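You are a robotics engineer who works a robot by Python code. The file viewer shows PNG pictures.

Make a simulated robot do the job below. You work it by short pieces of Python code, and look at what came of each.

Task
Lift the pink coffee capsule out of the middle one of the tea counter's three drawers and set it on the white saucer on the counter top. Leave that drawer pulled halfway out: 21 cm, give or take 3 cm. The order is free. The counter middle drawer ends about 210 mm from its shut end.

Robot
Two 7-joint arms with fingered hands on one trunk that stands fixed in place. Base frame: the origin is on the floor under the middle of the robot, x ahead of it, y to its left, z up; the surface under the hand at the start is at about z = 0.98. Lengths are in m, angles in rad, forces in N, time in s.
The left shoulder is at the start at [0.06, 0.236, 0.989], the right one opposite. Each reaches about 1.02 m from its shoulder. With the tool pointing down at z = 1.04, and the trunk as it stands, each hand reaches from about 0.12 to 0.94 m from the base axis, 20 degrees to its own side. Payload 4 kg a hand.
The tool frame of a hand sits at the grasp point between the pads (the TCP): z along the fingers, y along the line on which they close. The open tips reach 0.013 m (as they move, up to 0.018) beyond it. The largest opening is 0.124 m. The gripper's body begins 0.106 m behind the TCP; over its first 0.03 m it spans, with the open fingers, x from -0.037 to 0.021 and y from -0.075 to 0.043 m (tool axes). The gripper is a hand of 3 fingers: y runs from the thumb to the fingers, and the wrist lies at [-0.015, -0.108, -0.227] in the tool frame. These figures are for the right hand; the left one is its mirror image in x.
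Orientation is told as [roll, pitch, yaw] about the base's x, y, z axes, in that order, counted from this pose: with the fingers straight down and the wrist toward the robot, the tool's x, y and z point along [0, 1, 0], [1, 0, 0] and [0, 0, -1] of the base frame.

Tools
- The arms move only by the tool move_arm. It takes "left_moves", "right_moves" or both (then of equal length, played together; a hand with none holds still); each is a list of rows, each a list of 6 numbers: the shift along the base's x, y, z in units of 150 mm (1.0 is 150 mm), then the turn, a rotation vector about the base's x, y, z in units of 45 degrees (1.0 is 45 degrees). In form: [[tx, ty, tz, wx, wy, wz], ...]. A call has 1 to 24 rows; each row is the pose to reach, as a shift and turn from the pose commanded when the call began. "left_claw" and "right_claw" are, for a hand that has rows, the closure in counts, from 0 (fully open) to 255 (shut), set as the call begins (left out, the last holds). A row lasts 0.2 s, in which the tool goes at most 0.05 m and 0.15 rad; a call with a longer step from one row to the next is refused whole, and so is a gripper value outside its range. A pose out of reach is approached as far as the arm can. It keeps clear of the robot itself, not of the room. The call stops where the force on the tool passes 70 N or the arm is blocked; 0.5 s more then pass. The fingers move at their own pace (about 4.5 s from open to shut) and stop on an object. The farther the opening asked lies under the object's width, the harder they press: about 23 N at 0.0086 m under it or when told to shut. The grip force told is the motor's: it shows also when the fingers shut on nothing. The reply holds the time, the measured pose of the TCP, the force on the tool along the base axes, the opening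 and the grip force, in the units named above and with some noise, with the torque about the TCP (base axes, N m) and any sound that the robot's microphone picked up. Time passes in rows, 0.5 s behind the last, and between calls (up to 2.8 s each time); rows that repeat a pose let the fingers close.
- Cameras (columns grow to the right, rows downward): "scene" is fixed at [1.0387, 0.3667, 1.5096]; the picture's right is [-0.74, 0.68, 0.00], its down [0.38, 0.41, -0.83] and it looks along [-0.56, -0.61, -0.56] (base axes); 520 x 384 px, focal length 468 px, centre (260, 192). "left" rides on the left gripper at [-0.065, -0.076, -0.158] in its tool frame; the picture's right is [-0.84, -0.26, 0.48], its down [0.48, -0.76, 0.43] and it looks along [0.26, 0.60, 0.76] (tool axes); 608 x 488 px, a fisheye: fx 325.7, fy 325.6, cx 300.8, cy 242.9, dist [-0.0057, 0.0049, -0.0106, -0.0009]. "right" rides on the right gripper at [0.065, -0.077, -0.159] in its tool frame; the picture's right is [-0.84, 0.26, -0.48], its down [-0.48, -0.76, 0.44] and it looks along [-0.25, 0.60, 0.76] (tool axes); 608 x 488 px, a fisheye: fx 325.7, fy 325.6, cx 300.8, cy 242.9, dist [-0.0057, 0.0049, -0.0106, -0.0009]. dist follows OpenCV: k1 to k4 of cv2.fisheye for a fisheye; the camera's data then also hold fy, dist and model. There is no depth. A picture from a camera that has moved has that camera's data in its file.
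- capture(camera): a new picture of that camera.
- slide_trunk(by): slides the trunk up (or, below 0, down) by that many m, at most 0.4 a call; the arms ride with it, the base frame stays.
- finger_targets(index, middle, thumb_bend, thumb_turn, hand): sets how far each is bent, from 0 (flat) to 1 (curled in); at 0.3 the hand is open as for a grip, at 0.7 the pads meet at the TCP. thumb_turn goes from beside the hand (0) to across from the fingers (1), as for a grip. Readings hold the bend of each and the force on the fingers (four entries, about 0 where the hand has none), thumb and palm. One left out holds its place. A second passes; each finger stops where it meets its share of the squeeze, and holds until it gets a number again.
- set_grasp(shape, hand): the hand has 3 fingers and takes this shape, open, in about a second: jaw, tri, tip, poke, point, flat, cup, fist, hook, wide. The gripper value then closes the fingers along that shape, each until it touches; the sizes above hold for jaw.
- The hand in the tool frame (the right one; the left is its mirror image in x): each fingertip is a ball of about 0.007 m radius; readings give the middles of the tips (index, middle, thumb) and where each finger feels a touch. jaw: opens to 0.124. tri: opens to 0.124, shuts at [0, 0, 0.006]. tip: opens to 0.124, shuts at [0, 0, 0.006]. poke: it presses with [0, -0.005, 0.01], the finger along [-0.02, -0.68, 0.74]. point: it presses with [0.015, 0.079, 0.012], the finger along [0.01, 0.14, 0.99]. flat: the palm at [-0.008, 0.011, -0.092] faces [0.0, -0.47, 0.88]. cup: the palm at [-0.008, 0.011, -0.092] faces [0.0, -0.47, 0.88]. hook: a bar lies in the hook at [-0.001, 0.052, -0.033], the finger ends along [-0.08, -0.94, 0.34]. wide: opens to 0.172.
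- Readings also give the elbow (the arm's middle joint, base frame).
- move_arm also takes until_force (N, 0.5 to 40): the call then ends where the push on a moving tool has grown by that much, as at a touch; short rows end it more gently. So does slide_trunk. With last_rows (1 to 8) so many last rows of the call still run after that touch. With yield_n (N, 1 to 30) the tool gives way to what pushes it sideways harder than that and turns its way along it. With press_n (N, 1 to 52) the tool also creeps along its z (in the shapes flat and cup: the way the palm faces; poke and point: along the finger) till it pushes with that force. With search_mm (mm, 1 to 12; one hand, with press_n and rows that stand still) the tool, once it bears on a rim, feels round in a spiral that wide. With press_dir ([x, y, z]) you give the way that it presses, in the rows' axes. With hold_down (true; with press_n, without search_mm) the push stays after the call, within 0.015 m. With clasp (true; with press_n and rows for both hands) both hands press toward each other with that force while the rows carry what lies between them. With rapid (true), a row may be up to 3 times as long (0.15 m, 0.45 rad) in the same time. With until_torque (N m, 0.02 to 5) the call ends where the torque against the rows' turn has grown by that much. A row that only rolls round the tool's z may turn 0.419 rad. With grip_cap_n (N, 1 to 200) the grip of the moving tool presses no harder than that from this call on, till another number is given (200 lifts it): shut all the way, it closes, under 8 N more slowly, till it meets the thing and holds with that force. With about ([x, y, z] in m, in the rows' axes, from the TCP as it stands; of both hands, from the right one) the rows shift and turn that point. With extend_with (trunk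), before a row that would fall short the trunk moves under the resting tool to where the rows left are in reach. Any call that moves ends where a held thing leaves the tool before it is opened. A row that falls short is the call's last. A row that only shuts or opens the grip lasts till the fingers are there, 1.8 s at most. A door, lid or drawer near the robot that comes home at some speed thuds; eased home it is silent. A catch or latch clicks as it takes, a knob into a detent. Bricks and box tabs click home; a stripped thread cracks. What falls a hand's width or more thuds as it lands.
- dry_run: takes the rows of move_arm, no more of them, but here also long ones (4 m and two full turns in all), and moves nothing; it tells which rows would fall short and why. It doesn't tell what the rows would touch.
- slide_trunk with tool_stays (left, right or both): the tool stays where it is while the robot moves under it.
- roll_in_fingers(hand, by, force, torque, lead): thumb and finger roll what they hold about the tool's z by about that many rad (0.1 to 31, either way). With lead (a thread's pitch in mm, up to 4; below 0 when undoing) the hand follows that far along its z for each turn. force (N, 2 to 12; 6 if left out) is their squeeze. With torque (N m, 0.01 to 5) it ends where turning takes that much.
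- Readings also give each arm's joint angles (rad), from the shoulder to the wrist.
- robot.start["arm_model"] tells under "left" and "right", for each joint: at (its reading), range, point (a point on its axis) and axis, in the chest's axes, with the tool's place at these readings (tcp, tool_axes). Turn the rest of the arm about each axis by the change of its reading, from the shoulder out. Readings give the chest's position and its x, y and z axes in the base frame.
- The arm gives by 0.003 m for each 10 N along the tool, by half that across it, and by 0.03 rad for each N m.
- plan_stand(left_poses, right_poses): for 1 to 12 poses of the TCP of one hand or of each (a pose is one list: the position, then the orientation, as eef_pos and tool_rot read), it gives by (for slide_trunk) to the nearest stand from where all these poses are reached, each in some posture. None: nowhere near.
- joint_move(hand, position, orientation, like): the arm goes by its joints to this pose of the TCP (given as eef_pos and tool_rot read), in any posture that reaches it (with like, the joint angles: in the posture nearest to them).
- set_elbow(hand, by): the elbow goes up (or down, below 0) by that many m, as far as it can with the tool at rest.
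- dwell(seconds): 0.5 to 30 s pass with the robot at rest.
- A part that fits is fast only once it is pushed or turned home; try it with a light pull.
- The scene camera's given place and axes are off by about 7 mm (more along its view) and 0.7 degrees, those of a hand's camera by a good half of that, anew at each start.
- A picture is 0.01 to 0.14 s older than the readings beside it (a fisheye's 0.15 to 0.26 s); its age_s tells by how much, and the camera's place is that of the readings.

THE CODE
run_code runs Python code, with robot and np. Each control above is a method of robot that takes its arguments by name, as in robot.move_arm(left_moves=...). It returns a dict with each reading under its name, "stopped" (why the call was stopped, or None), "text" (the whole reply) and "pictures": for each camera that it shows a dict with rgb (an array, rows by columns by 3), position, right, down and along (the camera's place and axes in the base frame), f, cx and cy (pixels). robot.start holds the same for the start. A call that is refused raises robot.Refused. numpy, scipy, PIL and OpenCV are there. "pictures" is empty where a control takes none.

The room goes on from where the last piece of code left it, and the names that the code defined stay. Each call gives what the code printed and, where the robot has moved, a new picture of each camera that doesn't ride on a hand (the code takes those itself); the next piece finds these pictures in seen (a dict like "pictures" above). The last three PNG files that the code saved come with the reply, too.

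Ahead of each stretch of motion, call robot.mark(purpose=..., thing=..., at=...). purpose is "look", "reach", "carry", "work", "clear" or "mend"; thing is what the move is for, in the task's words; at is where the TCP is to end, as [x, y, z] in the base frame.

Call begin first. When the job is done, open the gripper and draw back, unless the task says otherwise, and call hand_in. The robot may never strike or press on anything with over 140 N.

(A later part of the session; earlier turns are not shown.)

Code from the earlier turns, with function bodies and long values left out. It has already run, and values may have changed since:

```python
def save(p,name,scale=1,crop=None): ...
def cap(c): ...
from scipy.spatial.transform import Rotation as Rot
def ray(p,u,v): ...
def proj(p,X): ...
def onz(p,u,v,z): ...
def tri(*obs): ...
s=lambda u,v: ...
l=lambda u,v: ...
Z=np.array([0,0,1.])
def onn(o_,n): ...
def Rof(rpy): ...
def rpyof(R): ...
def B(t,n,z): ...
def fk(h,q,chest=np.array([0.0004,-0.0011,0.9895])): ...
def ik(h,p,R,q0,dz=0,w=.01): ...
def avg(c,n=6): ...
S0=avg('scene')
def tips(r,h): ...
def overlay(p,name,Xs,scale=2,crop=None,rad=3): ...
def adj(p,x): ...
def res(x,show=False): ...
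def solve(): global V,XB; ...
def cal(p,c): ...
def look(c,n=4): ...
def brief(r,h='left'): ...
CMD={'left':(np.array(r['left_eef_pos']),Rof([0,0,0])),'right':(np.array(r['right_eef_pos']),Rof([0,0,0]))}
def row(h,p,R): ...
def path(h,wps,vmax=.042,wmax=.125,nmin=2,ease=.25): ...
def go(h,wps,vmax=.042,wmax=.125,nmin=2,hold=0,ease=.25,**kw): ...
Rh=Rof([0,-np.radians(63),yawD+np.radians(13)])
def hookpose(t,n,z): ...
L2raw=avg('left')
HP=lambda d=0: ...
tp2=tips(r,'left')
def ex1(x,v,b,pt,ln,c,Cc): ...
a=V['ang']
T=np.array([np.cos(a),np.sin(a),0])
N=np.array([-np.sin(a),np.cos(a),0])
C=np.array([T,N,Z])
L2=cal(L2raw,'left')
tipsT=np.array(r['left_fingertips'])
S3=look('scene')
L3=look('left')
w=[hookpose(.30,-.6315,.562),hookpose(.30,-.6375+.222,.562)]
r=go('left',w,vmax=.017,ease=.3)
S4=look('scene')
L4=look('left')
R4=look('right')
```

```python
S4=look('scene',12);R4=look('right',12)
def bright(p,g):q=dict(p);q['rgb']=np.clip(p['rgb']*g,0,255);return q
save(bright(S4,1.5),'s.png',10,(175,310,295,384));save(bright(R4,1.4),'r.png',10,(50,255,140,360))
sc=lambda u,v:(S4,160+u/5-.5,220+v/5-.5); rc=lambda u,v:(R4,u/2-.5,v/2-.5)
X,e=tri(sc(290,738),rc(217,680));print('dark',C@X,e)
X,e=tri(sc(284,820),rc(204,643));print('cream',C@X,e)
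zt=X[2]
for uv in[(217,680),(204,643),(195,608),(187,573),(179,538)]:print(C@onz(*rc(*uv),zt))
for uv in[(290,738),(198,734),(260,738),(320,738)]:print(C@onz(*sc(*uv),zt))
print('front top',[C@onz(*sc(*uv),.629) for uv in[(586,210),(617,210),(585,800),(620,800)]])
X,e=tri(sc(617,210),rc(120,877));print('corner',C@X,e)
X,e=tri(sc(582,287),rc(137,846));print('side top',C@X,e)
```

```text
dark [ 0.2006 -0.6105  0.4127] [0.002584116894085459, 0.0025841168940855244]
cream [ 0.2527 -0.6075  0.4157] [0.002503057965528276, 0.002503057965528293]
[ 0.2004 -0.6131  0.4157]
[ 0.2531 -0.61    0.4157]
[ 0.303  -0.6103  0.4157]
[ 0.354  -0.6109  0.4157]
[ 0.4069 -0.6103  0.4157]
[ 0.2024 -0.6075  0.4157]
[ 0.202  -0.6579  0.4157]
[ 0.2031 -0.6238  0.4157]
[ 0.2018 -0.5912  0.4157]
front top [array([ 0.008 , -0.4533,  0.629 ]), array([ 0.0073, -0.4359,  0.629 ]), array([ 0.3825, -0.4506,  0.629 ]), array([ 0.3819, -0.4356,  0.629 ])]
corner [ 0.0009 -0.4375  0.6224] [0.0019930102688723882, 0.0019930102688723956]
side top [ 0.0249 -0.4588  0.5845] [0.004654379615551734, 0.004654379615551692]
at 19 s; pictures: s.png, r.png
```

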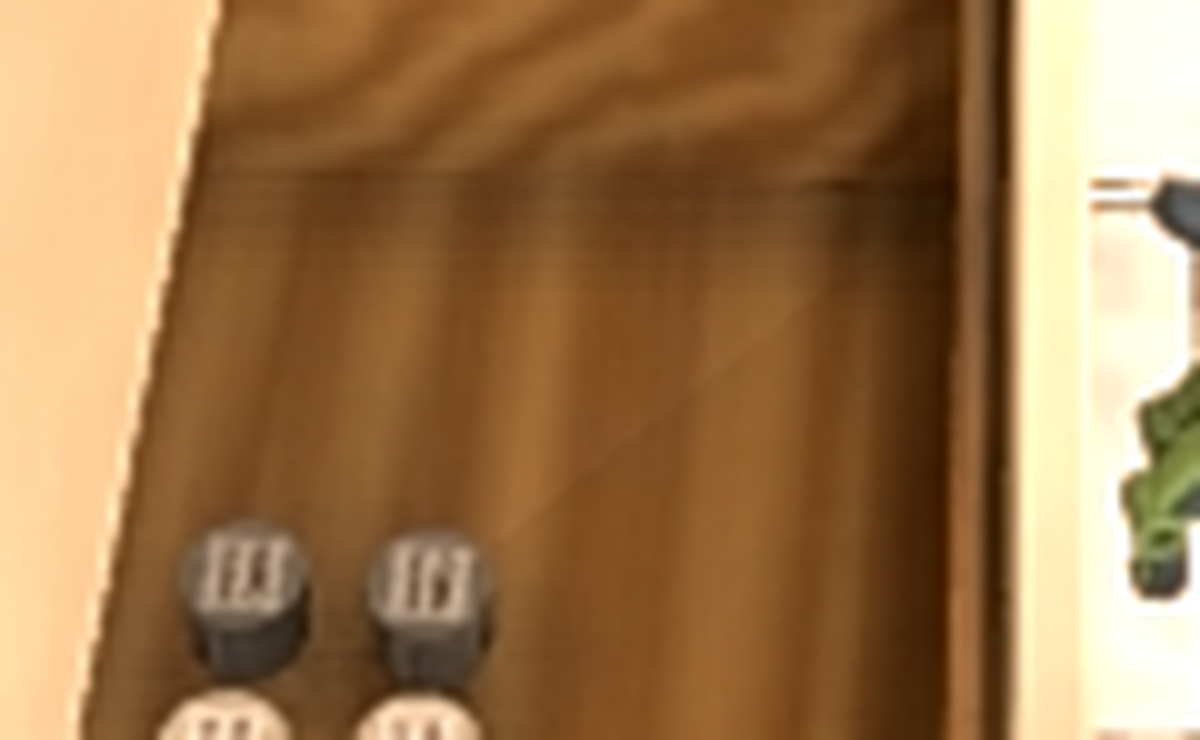

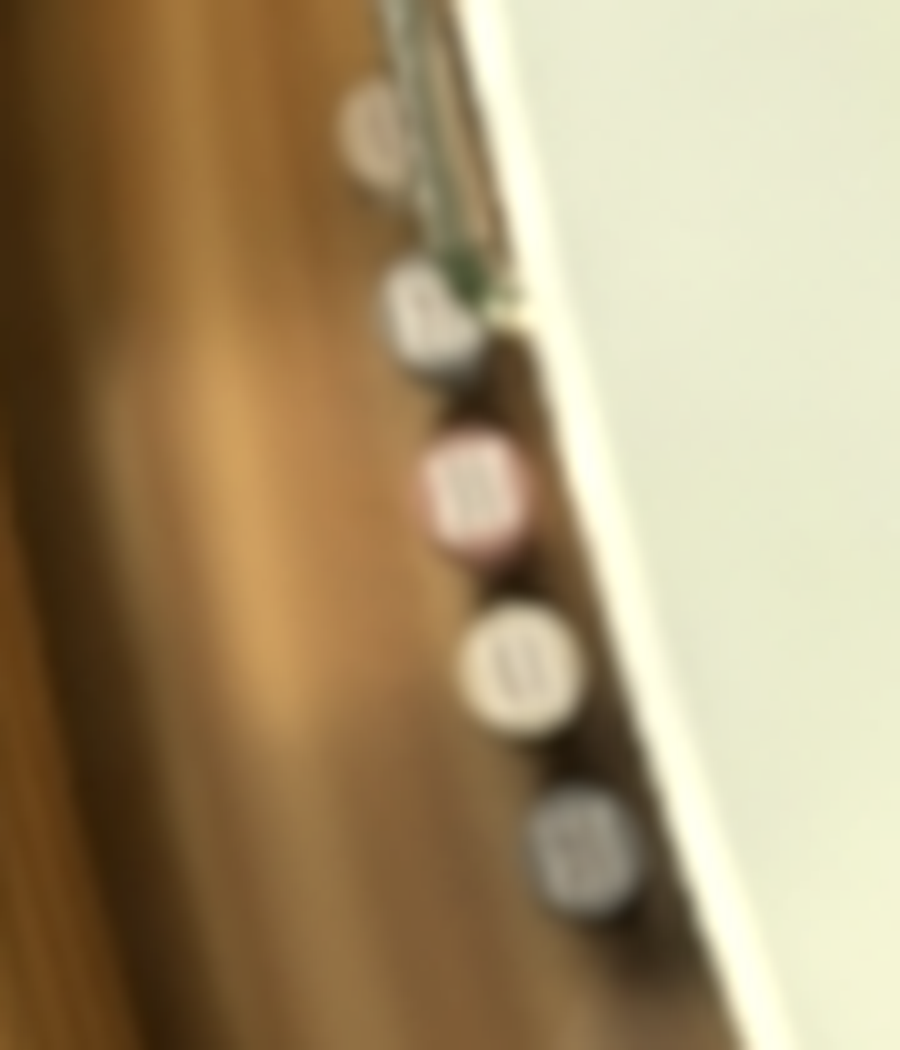

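```python
boxes={'front':([0,-.454,.35],[.56,-.435,.63]),'inner':([.02,-.469,.37],[.54,-.454,.587]),'cab':([-1,-1.2,.632],[1.5,-.6495,.95]),'tophandle':([.195,-.65,.853],[.367,-.613,.864]),'top':([-1,-1.2,.935],[1.5,-.624,.978]),'midhandle':([.195,-.436,.574],[.367,-.399,.584])}
def spheres(q,dz=-.15,fy=.065,ty=-.04):
    p,R,pts=fk('left',q,np.array([0.004,-0.002,0.9865+dz]));o=[]
    for u in np.linspace(0,1,14):o.append(('fore',pts[4]*(1-u)+pts[5]*u,.046))
    for nm,x,rr in[('j7',(.015,-.066,-.171),.042),('flange',(.015,-.045,-.143),.042),('cam',(-.069,-.085,-.17),.025),('palm',(.005,-.01,-.11),.035),('knuck',(0,.025,-.09),.025),('pip',(0,fy-.012,-.045),.02),('tip',(0,fy-.025,0),.016),('thumb',(0,ty,0),.01),('thumb2',(0,ty,-.05),.016)]:o.append((nm,p+R@np.array(x),rr))
    return o
def clear(q,**k):
    out={}
    for bn,(lo,hi) in boxes.items():
        out[bn]=min((round(float(np.linalg.norm(np.maximum(np.maximum(np.array(lo)-C@x,C@x-np.array(hi)),0))-rr),3),nm) for nm,x,rr in spheres(q,**k))
    return out
qn=np.array(r['left_joint angles']);print(fk('left',qn,np.array([0.004,-0.002,0.8365]))[0],r['left_eef_pos'])
for rp in[(0,0,0),(6,4,0),(8,5,0),(0,10,0),(-5,5,-90)]:
    print(rp)
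    for q0 in([-1.2,1.4,-.6,1,0,.3,0],[-.7,1.4,-.2,1,0,.3,0],[-.3,1.4,.3,1,0,.3,0]):
        q,e,pts=ik('left',B(.303,-.609,.408),Rof(np.radians(rp)),np.array(q0),-.15,w=.003);print('  ',q.round(2),round(e,4),C@pts[3],clear(q))
```

```text
[ 0.4936 -0.0852  0.5188] [0.4901, -0.0859, 0.5188]
(0, 0, 0)
   [-1.11  1.74 -0.83  1.2   0.43  0.24  0.7 ] 0.0001 [ 0.1056 -0.2603  0.8659] {'front': (0.008, 'fore'), 'inner': (0.026, 'fore'), 'cab': (0.05, 'cam'), 'tophandle': (0.169, 'fore'), 'top': (0.233, 'fore'), 'midhandle': (0.052, 'fore')}
   [-1.09  1.73 -0.81  1.2   0.34  0.23  0.77] 0.0001 [ 0.1099 -0.2611  0.8692] {'front': (0.008, 'fore'), 'inner': (0.026, 'fore'), 'cab': (0.05, 'cam'), 'tophandle': (0.168, 'fore'), 'top': (0.232, 'fore'), 'midhandle': (0.053, 'fore')}
   [-1.08  1.72 -0.79  1.2   0.25  0.23  0.84] 0.0001 [ 0.1142 -0.262   0.8724] {'front': (0.009, 'fore'), 'inner': (0.026, 'fore'), 'cab': (0.05, 'cam'), 'tophandle': (0.167, 'fore'), 'top': (0.23, 'fore'), 'midhandle': (0.053, 'fore')}
(6, 4, 0)
   [-1.07  1.77 -0.84  1.05  0.3   0.44  0.77] 0.0001 [ 0.1185 -0.2641  0.8531] {'front': (0.027, 'fore'), 'inner': (0.049, 'fore'), 'cab': (0.041, 'cam'), 'tophandle': (0.153, 'fore'), 'top': (0.222, 'fore'), 'midhandle': (0.073, 'fore')}
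   [-1.04  1.74 -0.78  1.05  0.16  0.43  0.85] 0.0001 [ 0.1278 -0.2658  0.8601] {'front': (0.029, 'fore'), 'inner': (0.05, 'fore'), 'cab': (0.041, 'cam'), 'tophandle': (0.151, 'fore'), 'top': (0.219, 'fore'), 'midhandle': (0.075, 'fore')}
   [-1.01  1.72 -0.72  1.05 -0.    0.43  0.96] 0.0001 [ 0.1389 -0.2675  0.8671] {'front': (0.03, 'fore'), 'inner': (0.051, 'fore'), 'cab': (0.041, 'cam'), 'tophandle': (0.149, 'fore'), 'top': (0.216, 'fore'), 'midhandle': (0.076, 'fore')}
(8, 5, 0)
   [-1.05  1.78 -0.84  1.    0.27  0.5   0.78] 0.0001 [ 0.123  -0.2653  0.8479] {'front': (0.031, 'fore'), 'inner': (0.055, 'fore'), 'cab': (0.04, 'cam'), 'tophandle': (0.15, 'fore'), 'top': (0.22, 'fore'), 'midhandle': (0.078, 'fore')}
   [-1.02  1.75 -0.77  1.    0.11  0.49  0.87] 0.0001 [ 0.1336 -0.2672  0.8556] {'front': (0.033, 'fore'), 'inner': (0.056, 'fore'), 'cab': (0.04, 'cam'), 'tophandle': (0.147, 'fore'), 'top': (0.216, 'fore'), 'midhandle': (0.08, 'fore')}
   [-0.99  1.72 -0.69  1.   -0.08  0.49  0.98] 0.0001 [ 0.1469 -0.2691  0.8636] {'front': (0.035, 'fore'), 'inner': (0.057, 'fore'), 'cab': (0.04, 'cam'), 'tophandle': (0.145, 'fore'), 'top': (0.212, 'fore'), 'midhandle': (0.081, 'fore')}
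(0, 10, 0)
   [-0.96  1.69 -0.72  1.05  0.33  0.43  0.65] 0.0 [ 0.1614 -0.2704  0.8726] {'front': (0.036, 'fore'), 'inner': (0.057, 'fore'), 'cab': (0.027, 'cam'), 'tophandle': (0.143, 'fore'), 'top': (0.209, 'fore'), 'midhandle': (0.082, 'fore')}
   [-0.93  1.67 -0.66  1.05  0.18  0.42  0.74] 0.0001 [ 0.1721 -0.271   0.8781] {'front': (0.037, 'fore'), 'inner': (0.057, 'fore'), 'cab': (0.027, 'cam'), 'tophandle': (0.141, 'fore'), 'top': (0.207, 'fore'), 'midhandle': (0.082, 'fore')}
   [-0.9   1.64 -0.59  1.05  0.02  0.42  0.85] 0.0001 [ 0.1843 -0.2714  0.8832] {'front': (0.038, 'fore'), 'inner': (0.057, 'fore'), 'cab': (0.027, 'cam'), 'tophandle': (0.14, 'fore'), 'top': (0.205, 'fore'), 'midhandle': (0.083, 'fore')}
(-5, 5, -90)
   [-0.38  1.65  0.1   0.73  0.17  0.76 -1.28] 0.0001 [ 0.3494 -0.2482  0.8238] {'front': (0.029, 'fore'), 'inner': (0.031, 'cam'), 'cab': (0.029, 'fore'), 'tophandle': (0.154, 'fore'), 'top': (0.226, 'fore'), 'midhandle': (0.064, 'cam')}
   [-0.32  1.66  0.26  0.73 -0.05  0.75 -1.19] 0.0001 [ 0.363  -0.2423  0.8157] {'front': (0.026, 'fore'), 'inner': (0.031, 'cam'), 'cab': (0.029, 'fore'), 'tophandle': (0.157, 'fore'), 'top': (0.231, 'fore'), 'midhandle': (0.064, 'cam')}
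   [-0.26  1.68  0.41  0.73 -0.28  0.76 -1.1 ] 0.0001 [ 0.3752 -0.2361  0.8049] {'front': (0.021, 'fore'), 'inner': (0.031, 'cam'), 'cab': (0.029, 'fore'), 'tophandle': (0.161, 'fore'), 'top': (0.236, 'fore'), 'midhandle': (0.064, 'cam')}
at 19 s; pictures: none, as the robot has not moved
```

```python
w=[hookpose(.30,-.4180,.569),hookpose(.30,-.4180,.59),hookpose(.30,-.413,.612)]
robot.mark(purpose='clear',thing='middle drawer handle',at=list(w[-1][0]))
r=go('left',w,vmax=.013)
Rg=Rof(np.radians([6,6,0]))
Rm=Rot.from_rotvec(.45*Rot.from_matrix(Rg@Rh.T).as_rotvec()).as_matrix()@Rh
w2=[(B(.29,-.41,.665),Rm),(B(.30,-.52,.675),Rg)]
rows=path('left',w2);print(len(rows),robot.dry_run(left_moves=rows)['text'])
p0,Rr=CMD['left']
for x in rows:
    x=np.array(x);Rx=Rot.from_rotvec(x[3:]*np.pi/4).as_matrix()@Rr;print((C@(p0+x[:3]*.15+np.vstack([tipsT,[-.069,-.085,-.17]])@Rx.T).T).T[:,1:].ravel())
S5=look('scene');save(S5,'s.png',5,(160,220,400,384))
```

```text
6 rows; err [ 0.0004 -0.0019 -0.0011] [0.0001 0.0018 0.0013]
stopped None t 20.9 tnz [ 0.2871 -0.4063  0.5681] rot [-0.002, -1.098, -0.557] F tnz [-0.5663  0.4235  0.    ] gap 0.0398 0.0
 bend [0.58, 0.51, 1.0, 0.14] ff [0.1, 0.0, 0.1, 0.0, 0.1, 0.0] tips [[-0.0072, 0.0381, -0.0185], [0.0111, 0.0433, -0.0093], [-0.0582, 0.0706, -0.0473]] q [-1.312, 1.745, -0.62, 2.3, 0.684, -1.847, 0.749] elbow [ 0.0252 -0.2281  0.8711] chest [0.0014, -0.0015, 0.8379]
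15 every row is in reach
left fingertips at the last pose, as now bent (base frame): [[0.62, -0.165, 0.688], [0.624, -0.147, 0.68], [0.655, -0.219, 0.708]]
[-0.4081  0.6164 -0.4135  0.6154 -0.4092  0.6575 -0.2355  0.5772]
[-0.41    0.6271 -0.415   0.6255 -0.4138  0.669  -0.2381  0.5966]
[-0.4133  0.6441 -0.4175  0.6417 -0.4215  0.6872 -0.2435  0.6284]
[-0.4181  0.6657 -0.4211  0.6621 -0.4325  0.7097 -0.2531  0.6703]
[-0.4234  0.6846 -0.4251  0.6799 -0.4445  0.729  -0.2661  0.7109]
[-0.4288  0.6972 -0.429   0.6915 -0.4563  0.7411 -0.2815  0.7446]
[-0.4341  0.7017 -0.4328  0.6951 -0.4679  0.7444 -0.2993  0.7693]
[-0.4431  0.7016 -0.4402  0.6944 -0.4828  0.7423 -0.3227  0.7882]
[-0.4578  0.7007 -0.4532  0.693  -0.503   0.7386 -0.3538  0.8049]
[-0.477   0.6989 -0.4709  0.691  -0.5273  0.7334 -0.3911  0.819 ]
[-0.4999  0.6963 -0.4921  0.6883 -0.5546  0.7268 -0.4335  0.8304]
[-0.5232  0.6933 -0.5139  0.6854 -0.5814  0.7194 -0.4758  0.8384]
[-0.5408  0.6907 -0.5305  0.6829 -0.6012  0.7135 -0.5076  0.8425]
[-0.5516  0.689  -0.5407  0.6814 -0.6132  0.7097 -0.527   0.8444]
[-0.5551  0.6884 -0.544   0.6808 -0.6171  0.7084 -0.5334  0.8449]
at 21 s; pictures: scene, s.png
```

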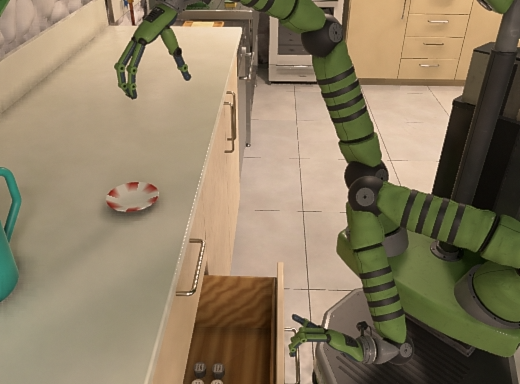

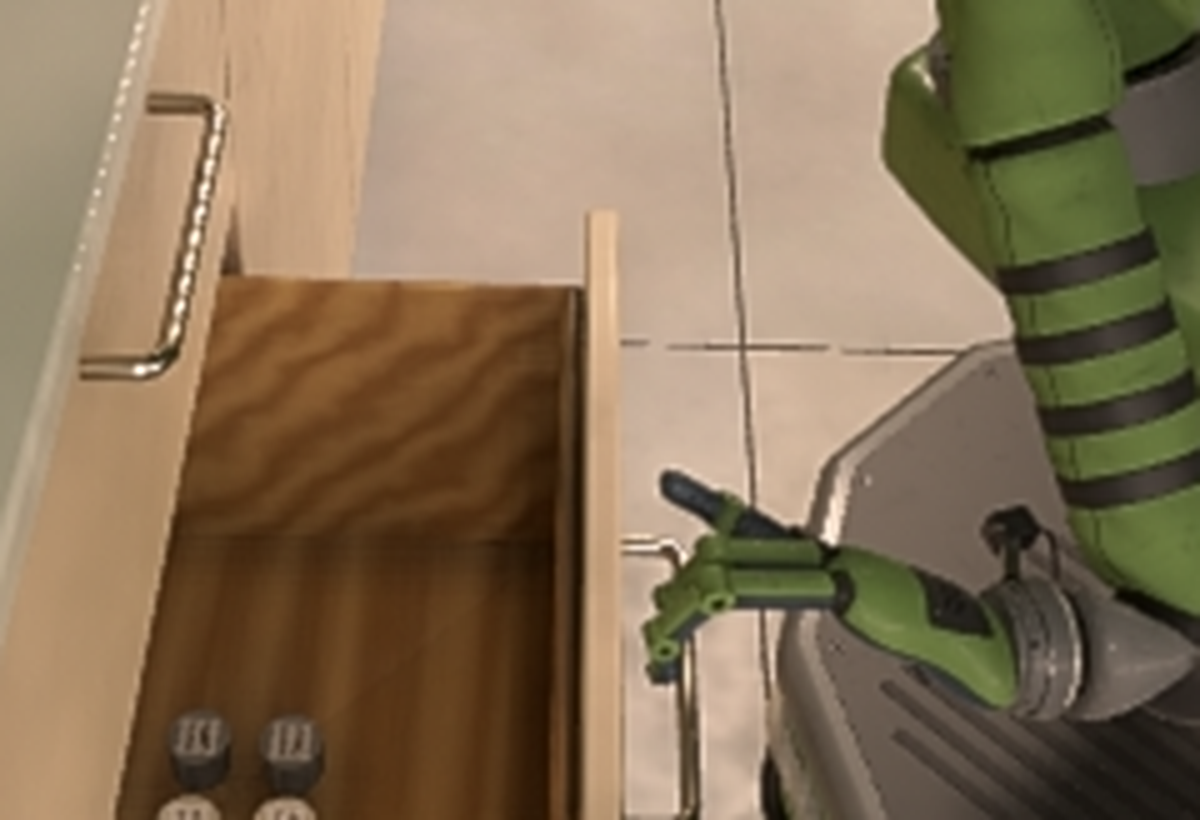

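```python
robot.mark(purpose='reach',thing='pink coffee capsule',at=list(B(.303,-.608,.41)))
w2=[(B(.29,-.41,.655),Rm),(B(.30,-.52,.665),Rg)]
r=go('left',w2)
r=robot.set_grasp(shape='tri',hand='left');brief(r)
def lookh(n=10): return look('left',n)
L6=lookh();R6=look('right');S6=look('scene')
G=[B(.303+.051*i,-.608-.051*j,.415) for i in range(-2,3) for j in (0,1)]
overlay(L6,'l.png',G,2);save(R6,'r.png',3,(0,130,250,488))
```

```text
15 rows; err [ 0.0005  0.0006 -0.0005] [0.0003 0.0023 0.001 ]
stopped None t 24.2 tnz [ 0.3005 -0.5194  0.6645] rot [0.105, 0.107, 0.001] F tnz [0.2115 0.4953 0.    ] gap 0.0398 0.1
 bend [0.58, 0.51, 1.0, 0.14] ff [0.0, 0.0, 0.1, 0.0, 0.0, 0.0] tips [[-0.0072, 0.0381, -0.0185], [0.0111, 0.0433, -0.0093], [-0.0582, 0.0706, -0.0473]] q [-1.349, 1.229, -0.963, 1.592, 0.393, 0.541, 0.436] elbow [ 0.0748 -0.1714  1.0696] chest [0.0017, -0.0008, 0.839]
stopped None t 25.1 tnz [ 0.3002 -0.5195  0.6646] rot [0.103, 0.108, -0.001] F tnz [-0.9193  0.0694  0.6   ] gap 0.1173 0.1
 bend [0.3, 0.32, 0.32, 0.94] ff [0.0, 0.0, 0.1, 0.0, 0.0, 0.1] tips [[-0.0073, 0.0689, 0.0047], [0.0086, 0.0658, 0.0036], [-0.0083, -0.0647, 0.0046]] q [-1.349, 1.227, -0.962, 1.593, 0.393, 0.538, 0.435] elbow [ 0.0748 -0.1714  1.0696] chest [0.0016, -0.0008, 0.839]
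at 25 s; pictures: scene, l.png, r.png
```

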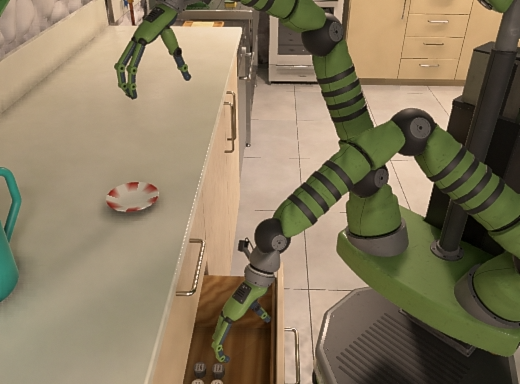

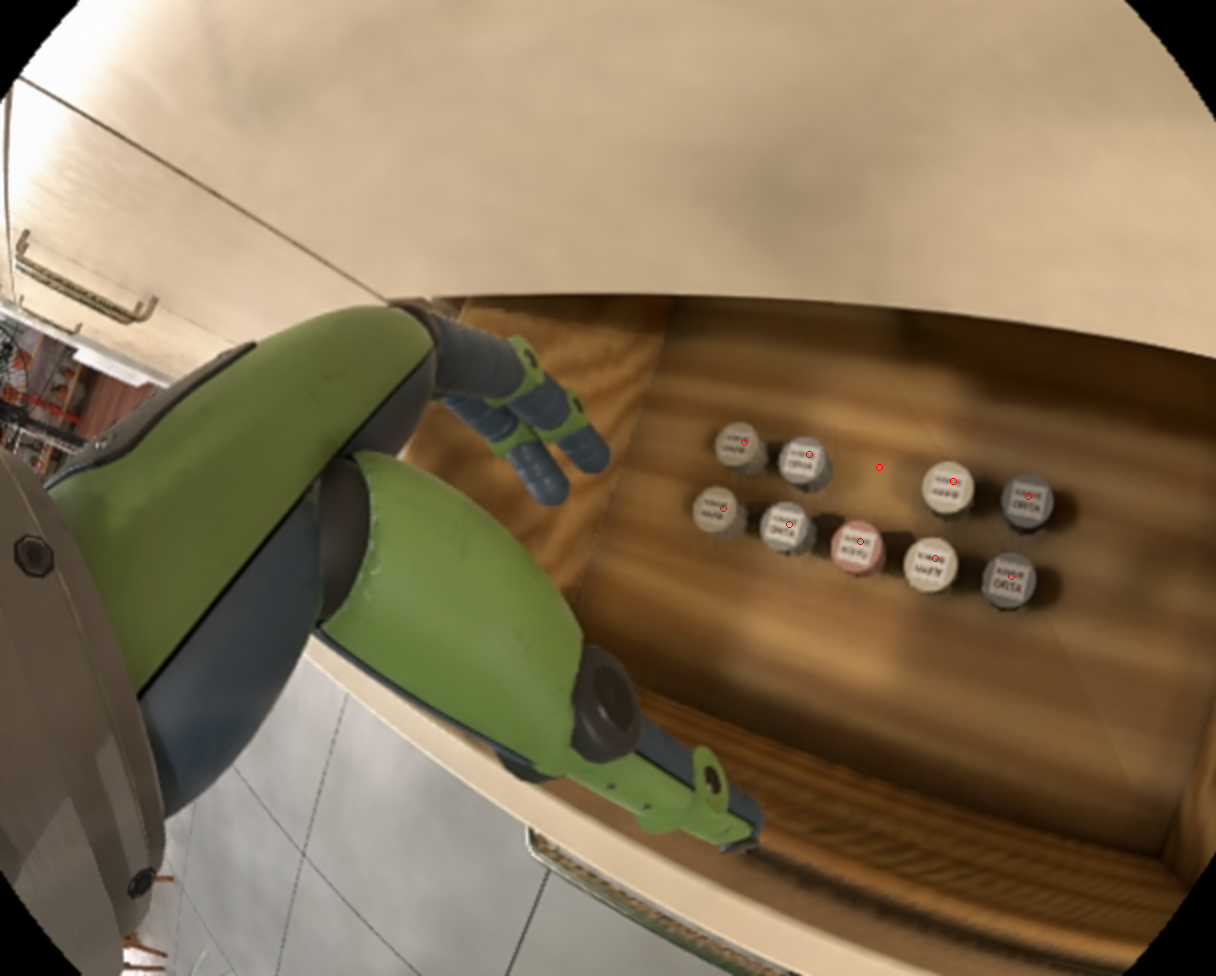

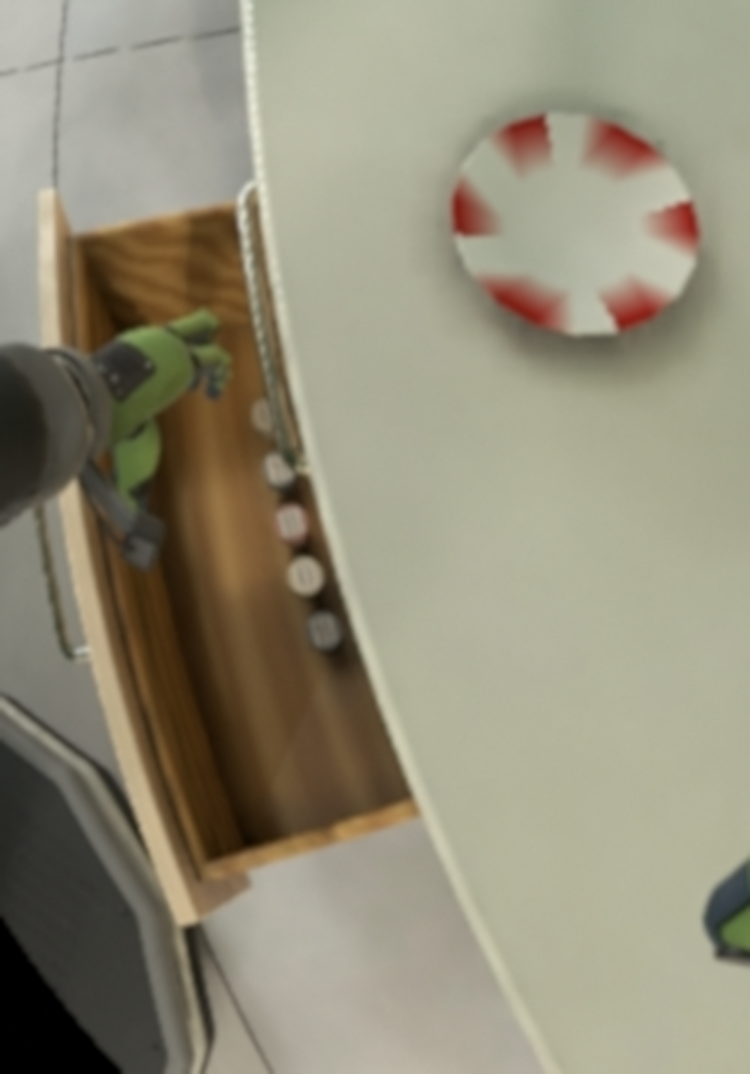

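```python
save(bright(L6,1.2),'l.png',6,(335,195,535,320))
lc=lambda u,v:(L6,u/2-.5,v/2-.5)
for uv in[(716,510),(785,527),(857,547),(931,564),(1009,580),(739,446),(802,461),(948,487),(1027,501)]:print(C@onz(*lc(*uv),.415))
print(C@tri(lc(1009,580),(S5,160+291/5-.5,220+738/5-.5))[0],C@tri(lc(1027,501),(S5,160+199/5-.5,220+735/5-.5))[0])
def checkpath(rows,q,**k):
    p0,Rr=CMD['left']
    for x in rows:
        x=np.array(x);Rx=Rot.from_rotvec(x[3:]*np.pi/4).as_matrix()@Rr;p=p0+x[:3]*.15
        q,e,pts=ik('left',p,Rx,q,-.15,w=.003);c=clear(q,**k);print(C@p,q.round(2),round(e,3),sorted([(v,kk) for kk,v in c.items()])[:2])
Rg=Rof(np.radians([4,9,-17]))
w3=[(B(.303,-.555,.55),Rg),(B(.304,-.603,.462),Rg)]
rows=path('left',w3,vmax=.025);checkpath(rows+[row('left',B(.304,-.604,.41),Rg)],np.array(r['left_joint angles']))
print(robot.dry_run(left_moves=rows+[row('left',B(.304,-.604,.40),Rg)])['text'])
```

```text
[ 0.4108 -0.606   0.415 ]
[ 0.3566 -0.6056  0.415 ]
[ 0.3041 -0.6038  0.415 ]
[ 0.2537 -0.6042  0.415 ]
[ 0.2023 -0.6058  0.415 ]
[ 0.4086 -0.6557  0.415 ]
[ 0.3582 -0.6532  0.415 ]
[ 0.2547 -0.6548  0.415 ]
[ 0.2015 -0.6563  0.415 ]
[ 0.2022 -0.6064  0.4153] [ 0.2014 -0.6571  0.4139]
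[ 0.3001 -0.5208  0.6609] [-1.33  1.23 -0.95  1.59  0.39  0.53  0.42] 0.0 [((0.043, 'thumb'), 'front'), ((0.056, 'cam'), 'tophandle')]
[ 0.3005 -0.5233  0.6489] [-1.3   1.23 -0.91  1.59  0.39  0.49  0.38] 0.0 [((0.037, 'thumb'), 'front'), ((0.057, 'pip'), 'cab')]
[ 0.3011 -0.5282  0.629 ] [-1.25  1.22 -0.84  1.58  0.39  0.44  0.31] 0.0 [((0.036, 'thumb'), 'front'), ((0.044, 'thumb'), 'inner')]
[ 0.3017 -0.5351  0.6054] [-1.18  1.23 -0.77  1.56  0.38  0.39  0.23] 0.0 [((0.032, 'thumb'), 'inner'), ((0.04, 'pip'), 'cab')]
[ 0.3022 -0.5429  0.5822] [-1.12  1.25 -0.71  1.53  0.37  0.35  0.18] 0.0 [((0.033, 'pip'), 'cab'), ((0.033, 'thumb'), 'inner')]
[ 0.3028 -0.5514  0.5592] [-1.08  1.29 -0.68  1.49  0.37  0.33  0.15] 0.0 [((0.033, 'knuck'), 'cab'), ((0.041, 'thumb'), 'inner')]
[ 0.3033 -0.5607  0.5365] [-1.06  1.34 -0.66  1.44  0.37  0.32  0.16] 0.0 [((0.025, 'knuck'), 'cab'), ((0.05, 'thumb'), 'inner')]
[ 0.3036 -0.5715  0.5144] [-1.04  1.39 -0.66  1.38  0.38  0.32  0.17] 0.0 [((0.027, 'knuck'), 'cab'), ((0.061, 'flange'), 'front')]
[ 0.3038 -0.5834  0.493 ] [-1.01  1.45 -0.66  1.31  0.38  0.33  0.19] 0.0 [((0.029, 'palm'), 'cab'), ((0.063, 'j7'), 'front')]
[ 0.3039 -0.5941  0.4756] [-0.99  1.51 -0.66  1.24  0.39  0.34  0.2 ] 0.0 [((0.031, 'palm'), 'cab'), ((0.068, 'j7'), 'front')]
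[ 0.304  -0.6008  0.4654] [-0.98  1.54 -0.67  1.2   0.39  0.36  0.21] 0.0 [((0.028, 'flange'), 'cab'), ((0.069, 'fore'), 'front')]
[ 0.304 -0.603  0.462] [-0.98  1.55 -0.67  1.18  0.39  0.36  0.22] 0.0 [((0.027, 'flange'), 'cab'), ((0.067, 'fore'), 'front')]
[ 0.304 -0.604  0.41 ] [-0.94  1.65 -0.67  1.11  0.4   0.33  0.24] 0.0 [((0.033, 'fore'), 'front'), ((0.048, 'j7'), 'cab')]
every row is in reach
left fingertips at the last pose, as now bent (base frame): [[0.704, -0.24, 0.384], [0.709, -0.224, 0.386], [0.578, -0.196, 0.407]]
at 25 s; pictures: scene, l.png
```

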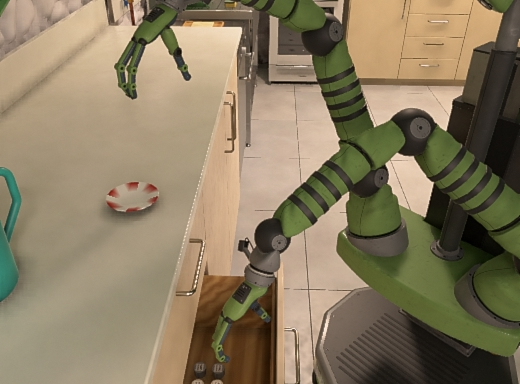

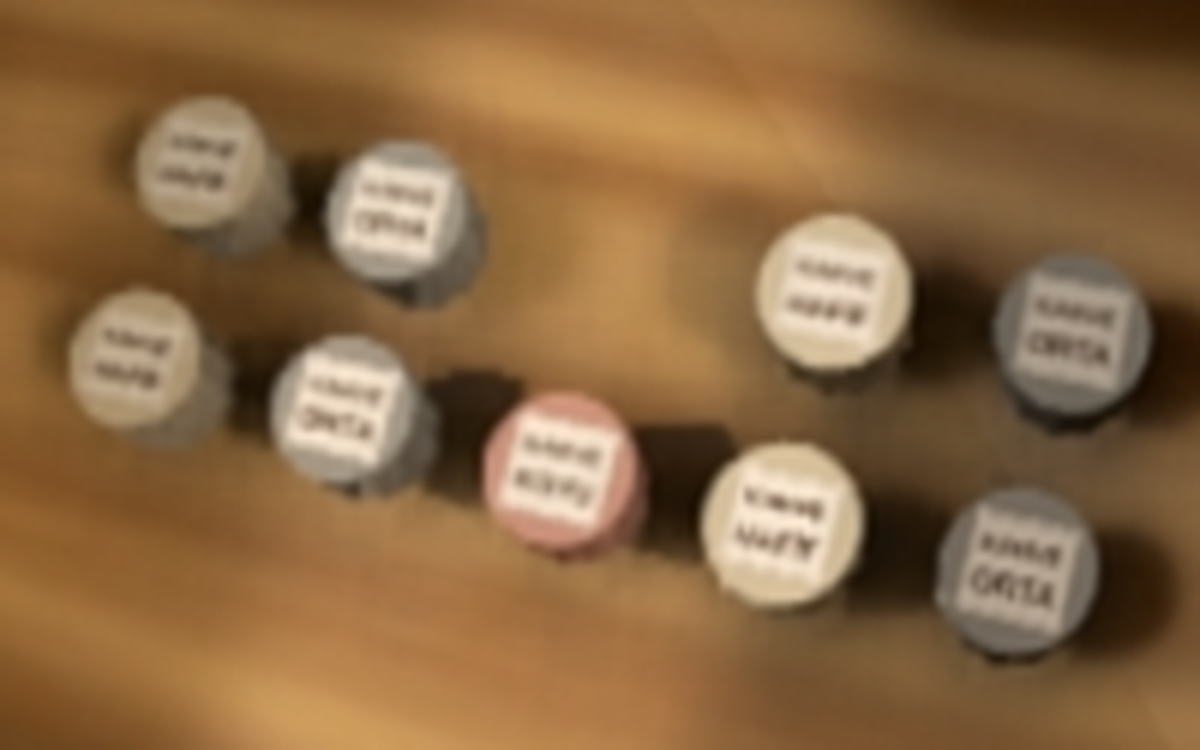

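```python
robot.mark(purpose='reach',thing='pink coffee capsule',at=list(B(.304,-.604,.41)))
w3=[(B(.303,-.548,.55),Rg),(B(.304,-.597,.458),Rg)]
r=go('left',w3,vmax=.022,left_claw=125)
L7=lookh();R7=look('right');S7=look('scene')
print((C@tips(r,'left').T).T)
ring=lambda t,n,z,rr:[B(t+rr*np.cos(x),n+rr*np.sin(x),z) for x in np.linspace(0,2*np.pi,16,endpoint=False)]
overlay(L7,'l.png',ring(.304,-.604,.415,.018)+list(tips(r,'left')),2,rad=2);save(R7,'r.png',3,(0,130,250,488));save(S7,'s.png',5,(160,220,400,384))
```

```text
14 rows; err [-0.0006 -0.0007 -0.0016] [ 0.0042 -0.0003  0.003 ]
stopped None t 28.5 tnz [ 0.3034 -0.5977  0.4564] rot [0.074, 0.158, -0.293] F tnz [0.0698 0.6365 0.2   ] gap 0.0634 0.0
 bend [0.5, 0.5, 0.49, 1.0] ff [0.1, 0.0, 0.0, 0.0, 0.1, 0.0] tips [[-0.0086, 0.0376, 0.0053], [0.0093, 0.0384, 0.0046], [0.0, -0.0398, 0.0061]] q [-0.986, 1.538, -0.66, 1.218, 0.37, 0.333, 0.234] elbow [ 0.1624 -0.2621  0.9313] chest [0.0019, -0.0008, 0.839]
[[ 0.3133 -0.6335  0.4446]
 [ 0.3295 -0.626   0.4465]
 [ 0.2847 -0.5621  0.4567]]
at 28 s; pictures: scene, l.png, r.png, s.png
```

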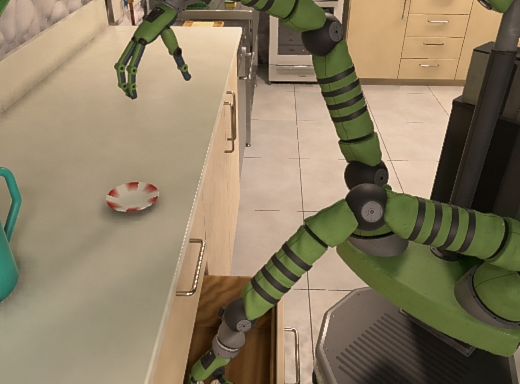

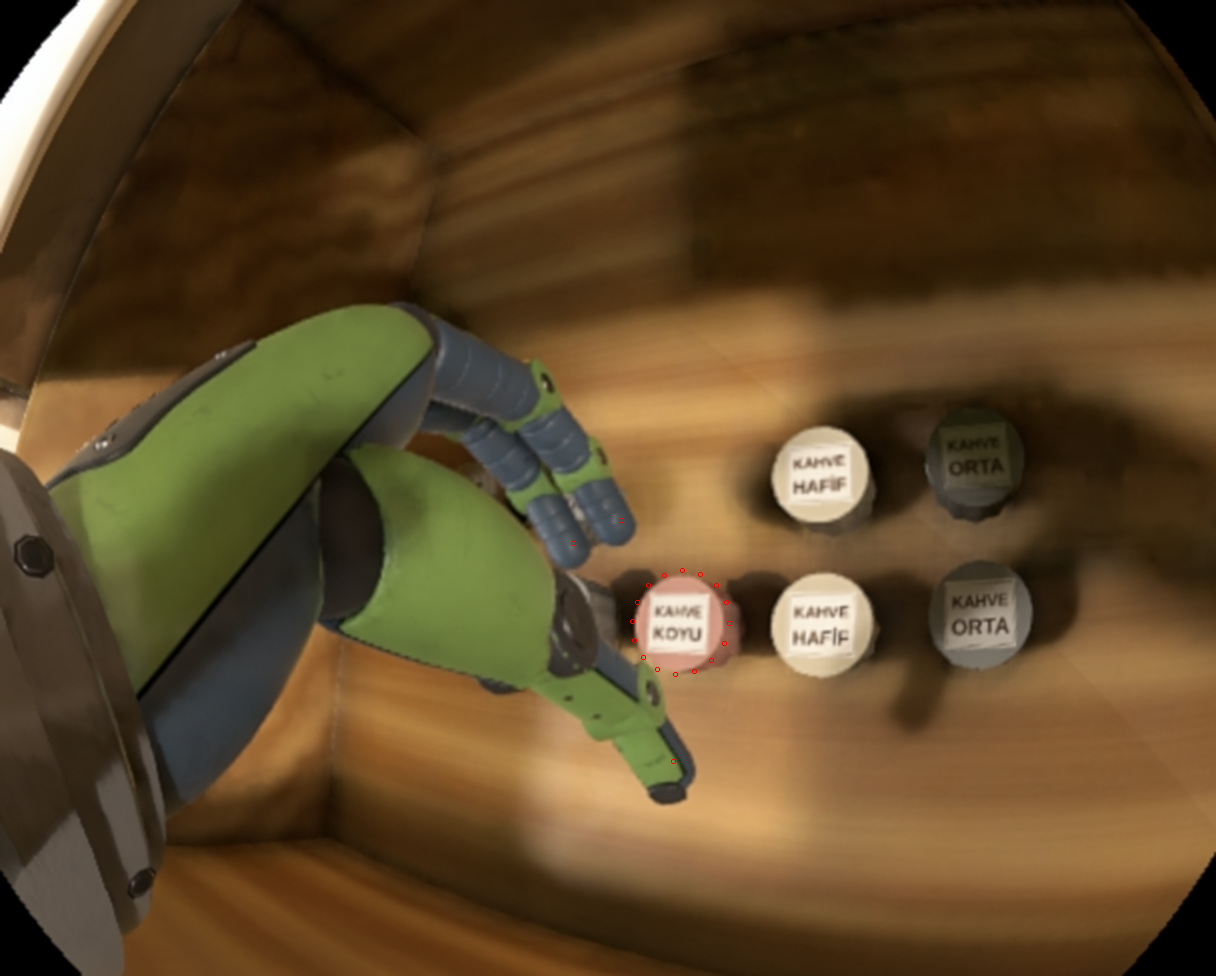

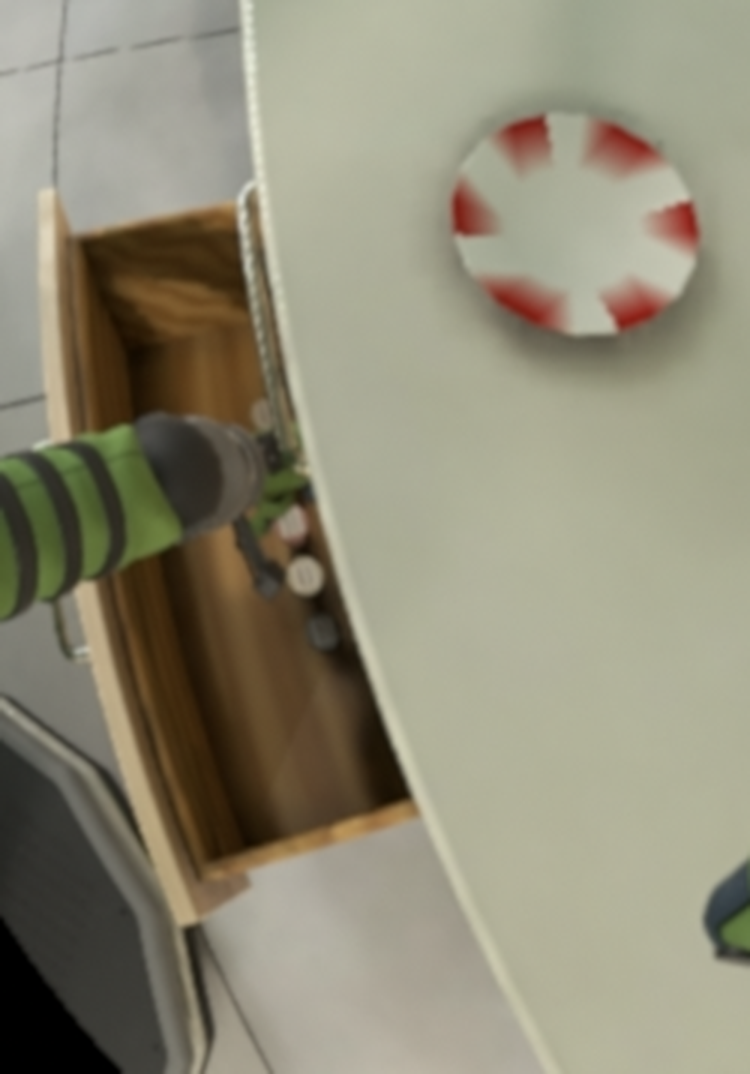

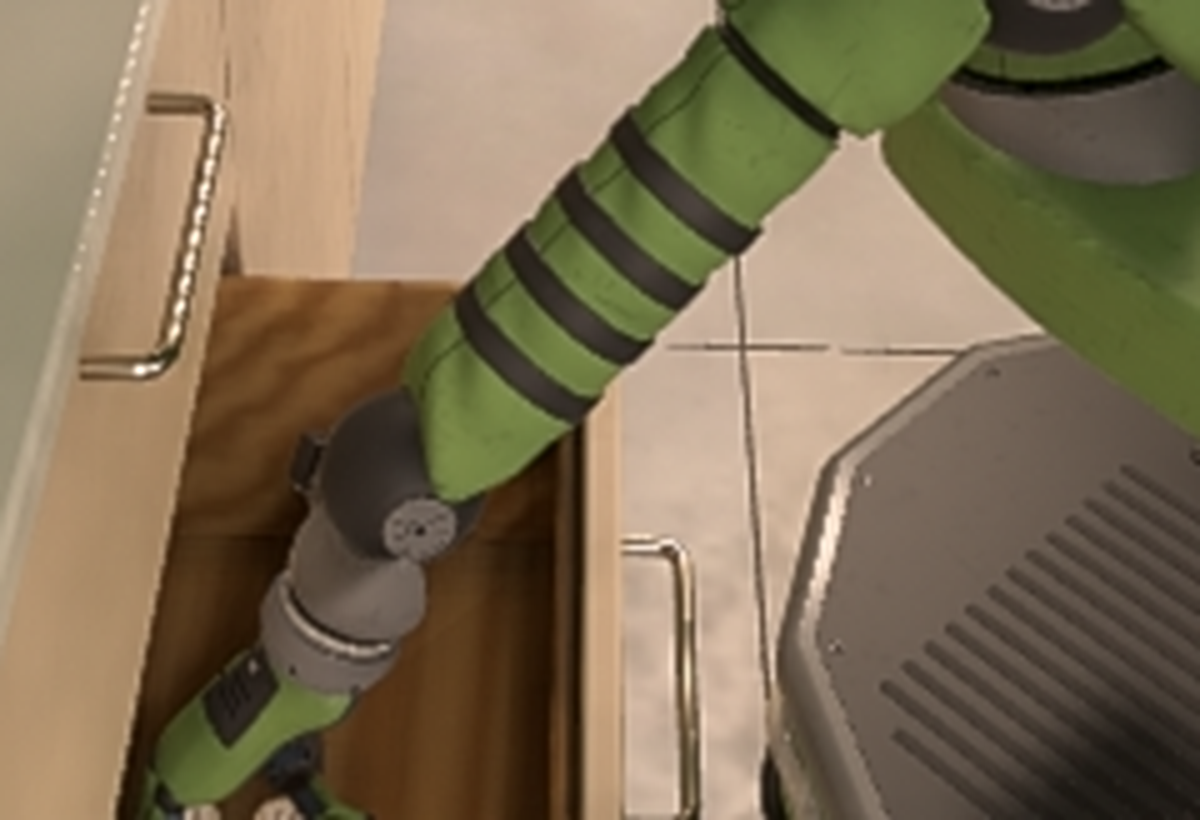

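```python
l7=lambda u,v:(L7,u/2-.5,v/2-.5); l6=lambda u,v:(L6,335+u/6-.5,195+v/6-.5)
for a7,a6 in[((680,623),(561,470)),((822,625),(783,525)),((981,615),(1018,570)),((820,474),(834,292)),((975,458),(1072,335))]:
    X,e=tri(l7(*a7),l6(*a6));print(C@X,e,C@onz(*l7(*a7),.415))
print([C@onz(*l7(*uv),.415) for uv in[(636,623),(724,623),(682,575),(678,671),(772,625),(874,625),(822,573),(822,677)]])
overlay(bright(L7,1.2),'l.png',ring(.3045,-.604,.415,.017)+ring(.3045,-.604,.385,.017)+ring(.2547,-.6548,.385,.017),7,(290,200,450,350),rad=3)
overlay(bright(L6,1.2),'s.png',ring(.4108,-.606,.385,.017)+ring(.3582,-.6532,.385,.017),8,(335,200,460,300),rad=3)
for p_ in[(4,9,-17),(3,7,-17),(4,7,-15)]:
    Rx=Rof(np.radians(p_));checkpath([row('left',B(.3045,-.604,.408),Rx)],np.array(r['left_joint angles']));print((C@Rx@np.array(r['left_fingertips']).T).T+[.3045,-.604,.408])
```

```text
[ 0.3043 -0.604   0.414 ] [0.00014634349248829367, 0.0001463434924882676] [ 0.3038 -0.6038  0.415 ]
[ 0.2532 -0.6029  0.4203] [0.0003554197474126795, 0.00035541974741278964] [ 0.2545 -0.6036  0.415 ]
[ 0.2027 -0.6062  0.4107] [0.0007712385119954617, 0.0007712385119953672] [ 0.2036 -0.6054  0.415 ]
[ 0.2538 -0.6517  0.4229] [0.0006358639303589202, 0.000635863930358951] [ 0.2556 -0.6536  0.415 ]
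[ 0.2011 -0.6654  0.3834] [5.971228081514799e-06, 5.9712280816859885e-06] [ 0.203 -0.655  0.415]
[array([ 0.3207, -0.6033,  0.415 ]), array([ 0.2878, -0.6041,  0.415 ]), array([ 0.3042, -0.6206,  0.415 ]), array([ 0.3033, -0.5872,  0.415 ]), array([ 0.2711, -0.6036,  0.415 ]), array([ 0.2376, -0.6034,  0.415 ]), array([ 0.2549, -0.6203,  0.415 ]), array([ 0.2537, -0.587 ,  0.415 ])]
[ 0.3045 -0.604   0.408 ] [-0.94  1.65 -0.66  1.1   0.38  0.33  0.25] 0.0 [((0.032, 'fore'), 'front'), ((0.049, 'j7'), 'cab')]
[[ 0.3143 -0.6398  0.3963]
 [ 0.3305 -0.6324  0.3981]
 [ 0.2859 -0.5683  0.4082]]
[ 0.3045 -0.604   0.408 ] [-0.94  1.64 -0.64  1.15  0.39  0.26  0.25] 0.0 [((0.025, 'fore'), 'front'), ((0.042, 'fore'), 'inner')]
[[ 0.3144 -0.6402  0.3977]
 [ 0.3306 -0.6327  0.3992]
 [ 0.2858 -0.5683  0.4068]]
[ 0.3045 -0.604   0.408 ] [-0.97  1.66 -0.69  1.13  0.4   0.29  0.3 ] 0.0 [((0.027, 'fore'), 'front'), ((0.044, 'fore'), 'inner')]
[[ 0.3157 -0.6398  0.3976]
 [ 0.3317 -0.6318  0.3994]
 [ 0.2847 -0.569   0.4068]]
at 28 s; pictures: l.png, s.png
```

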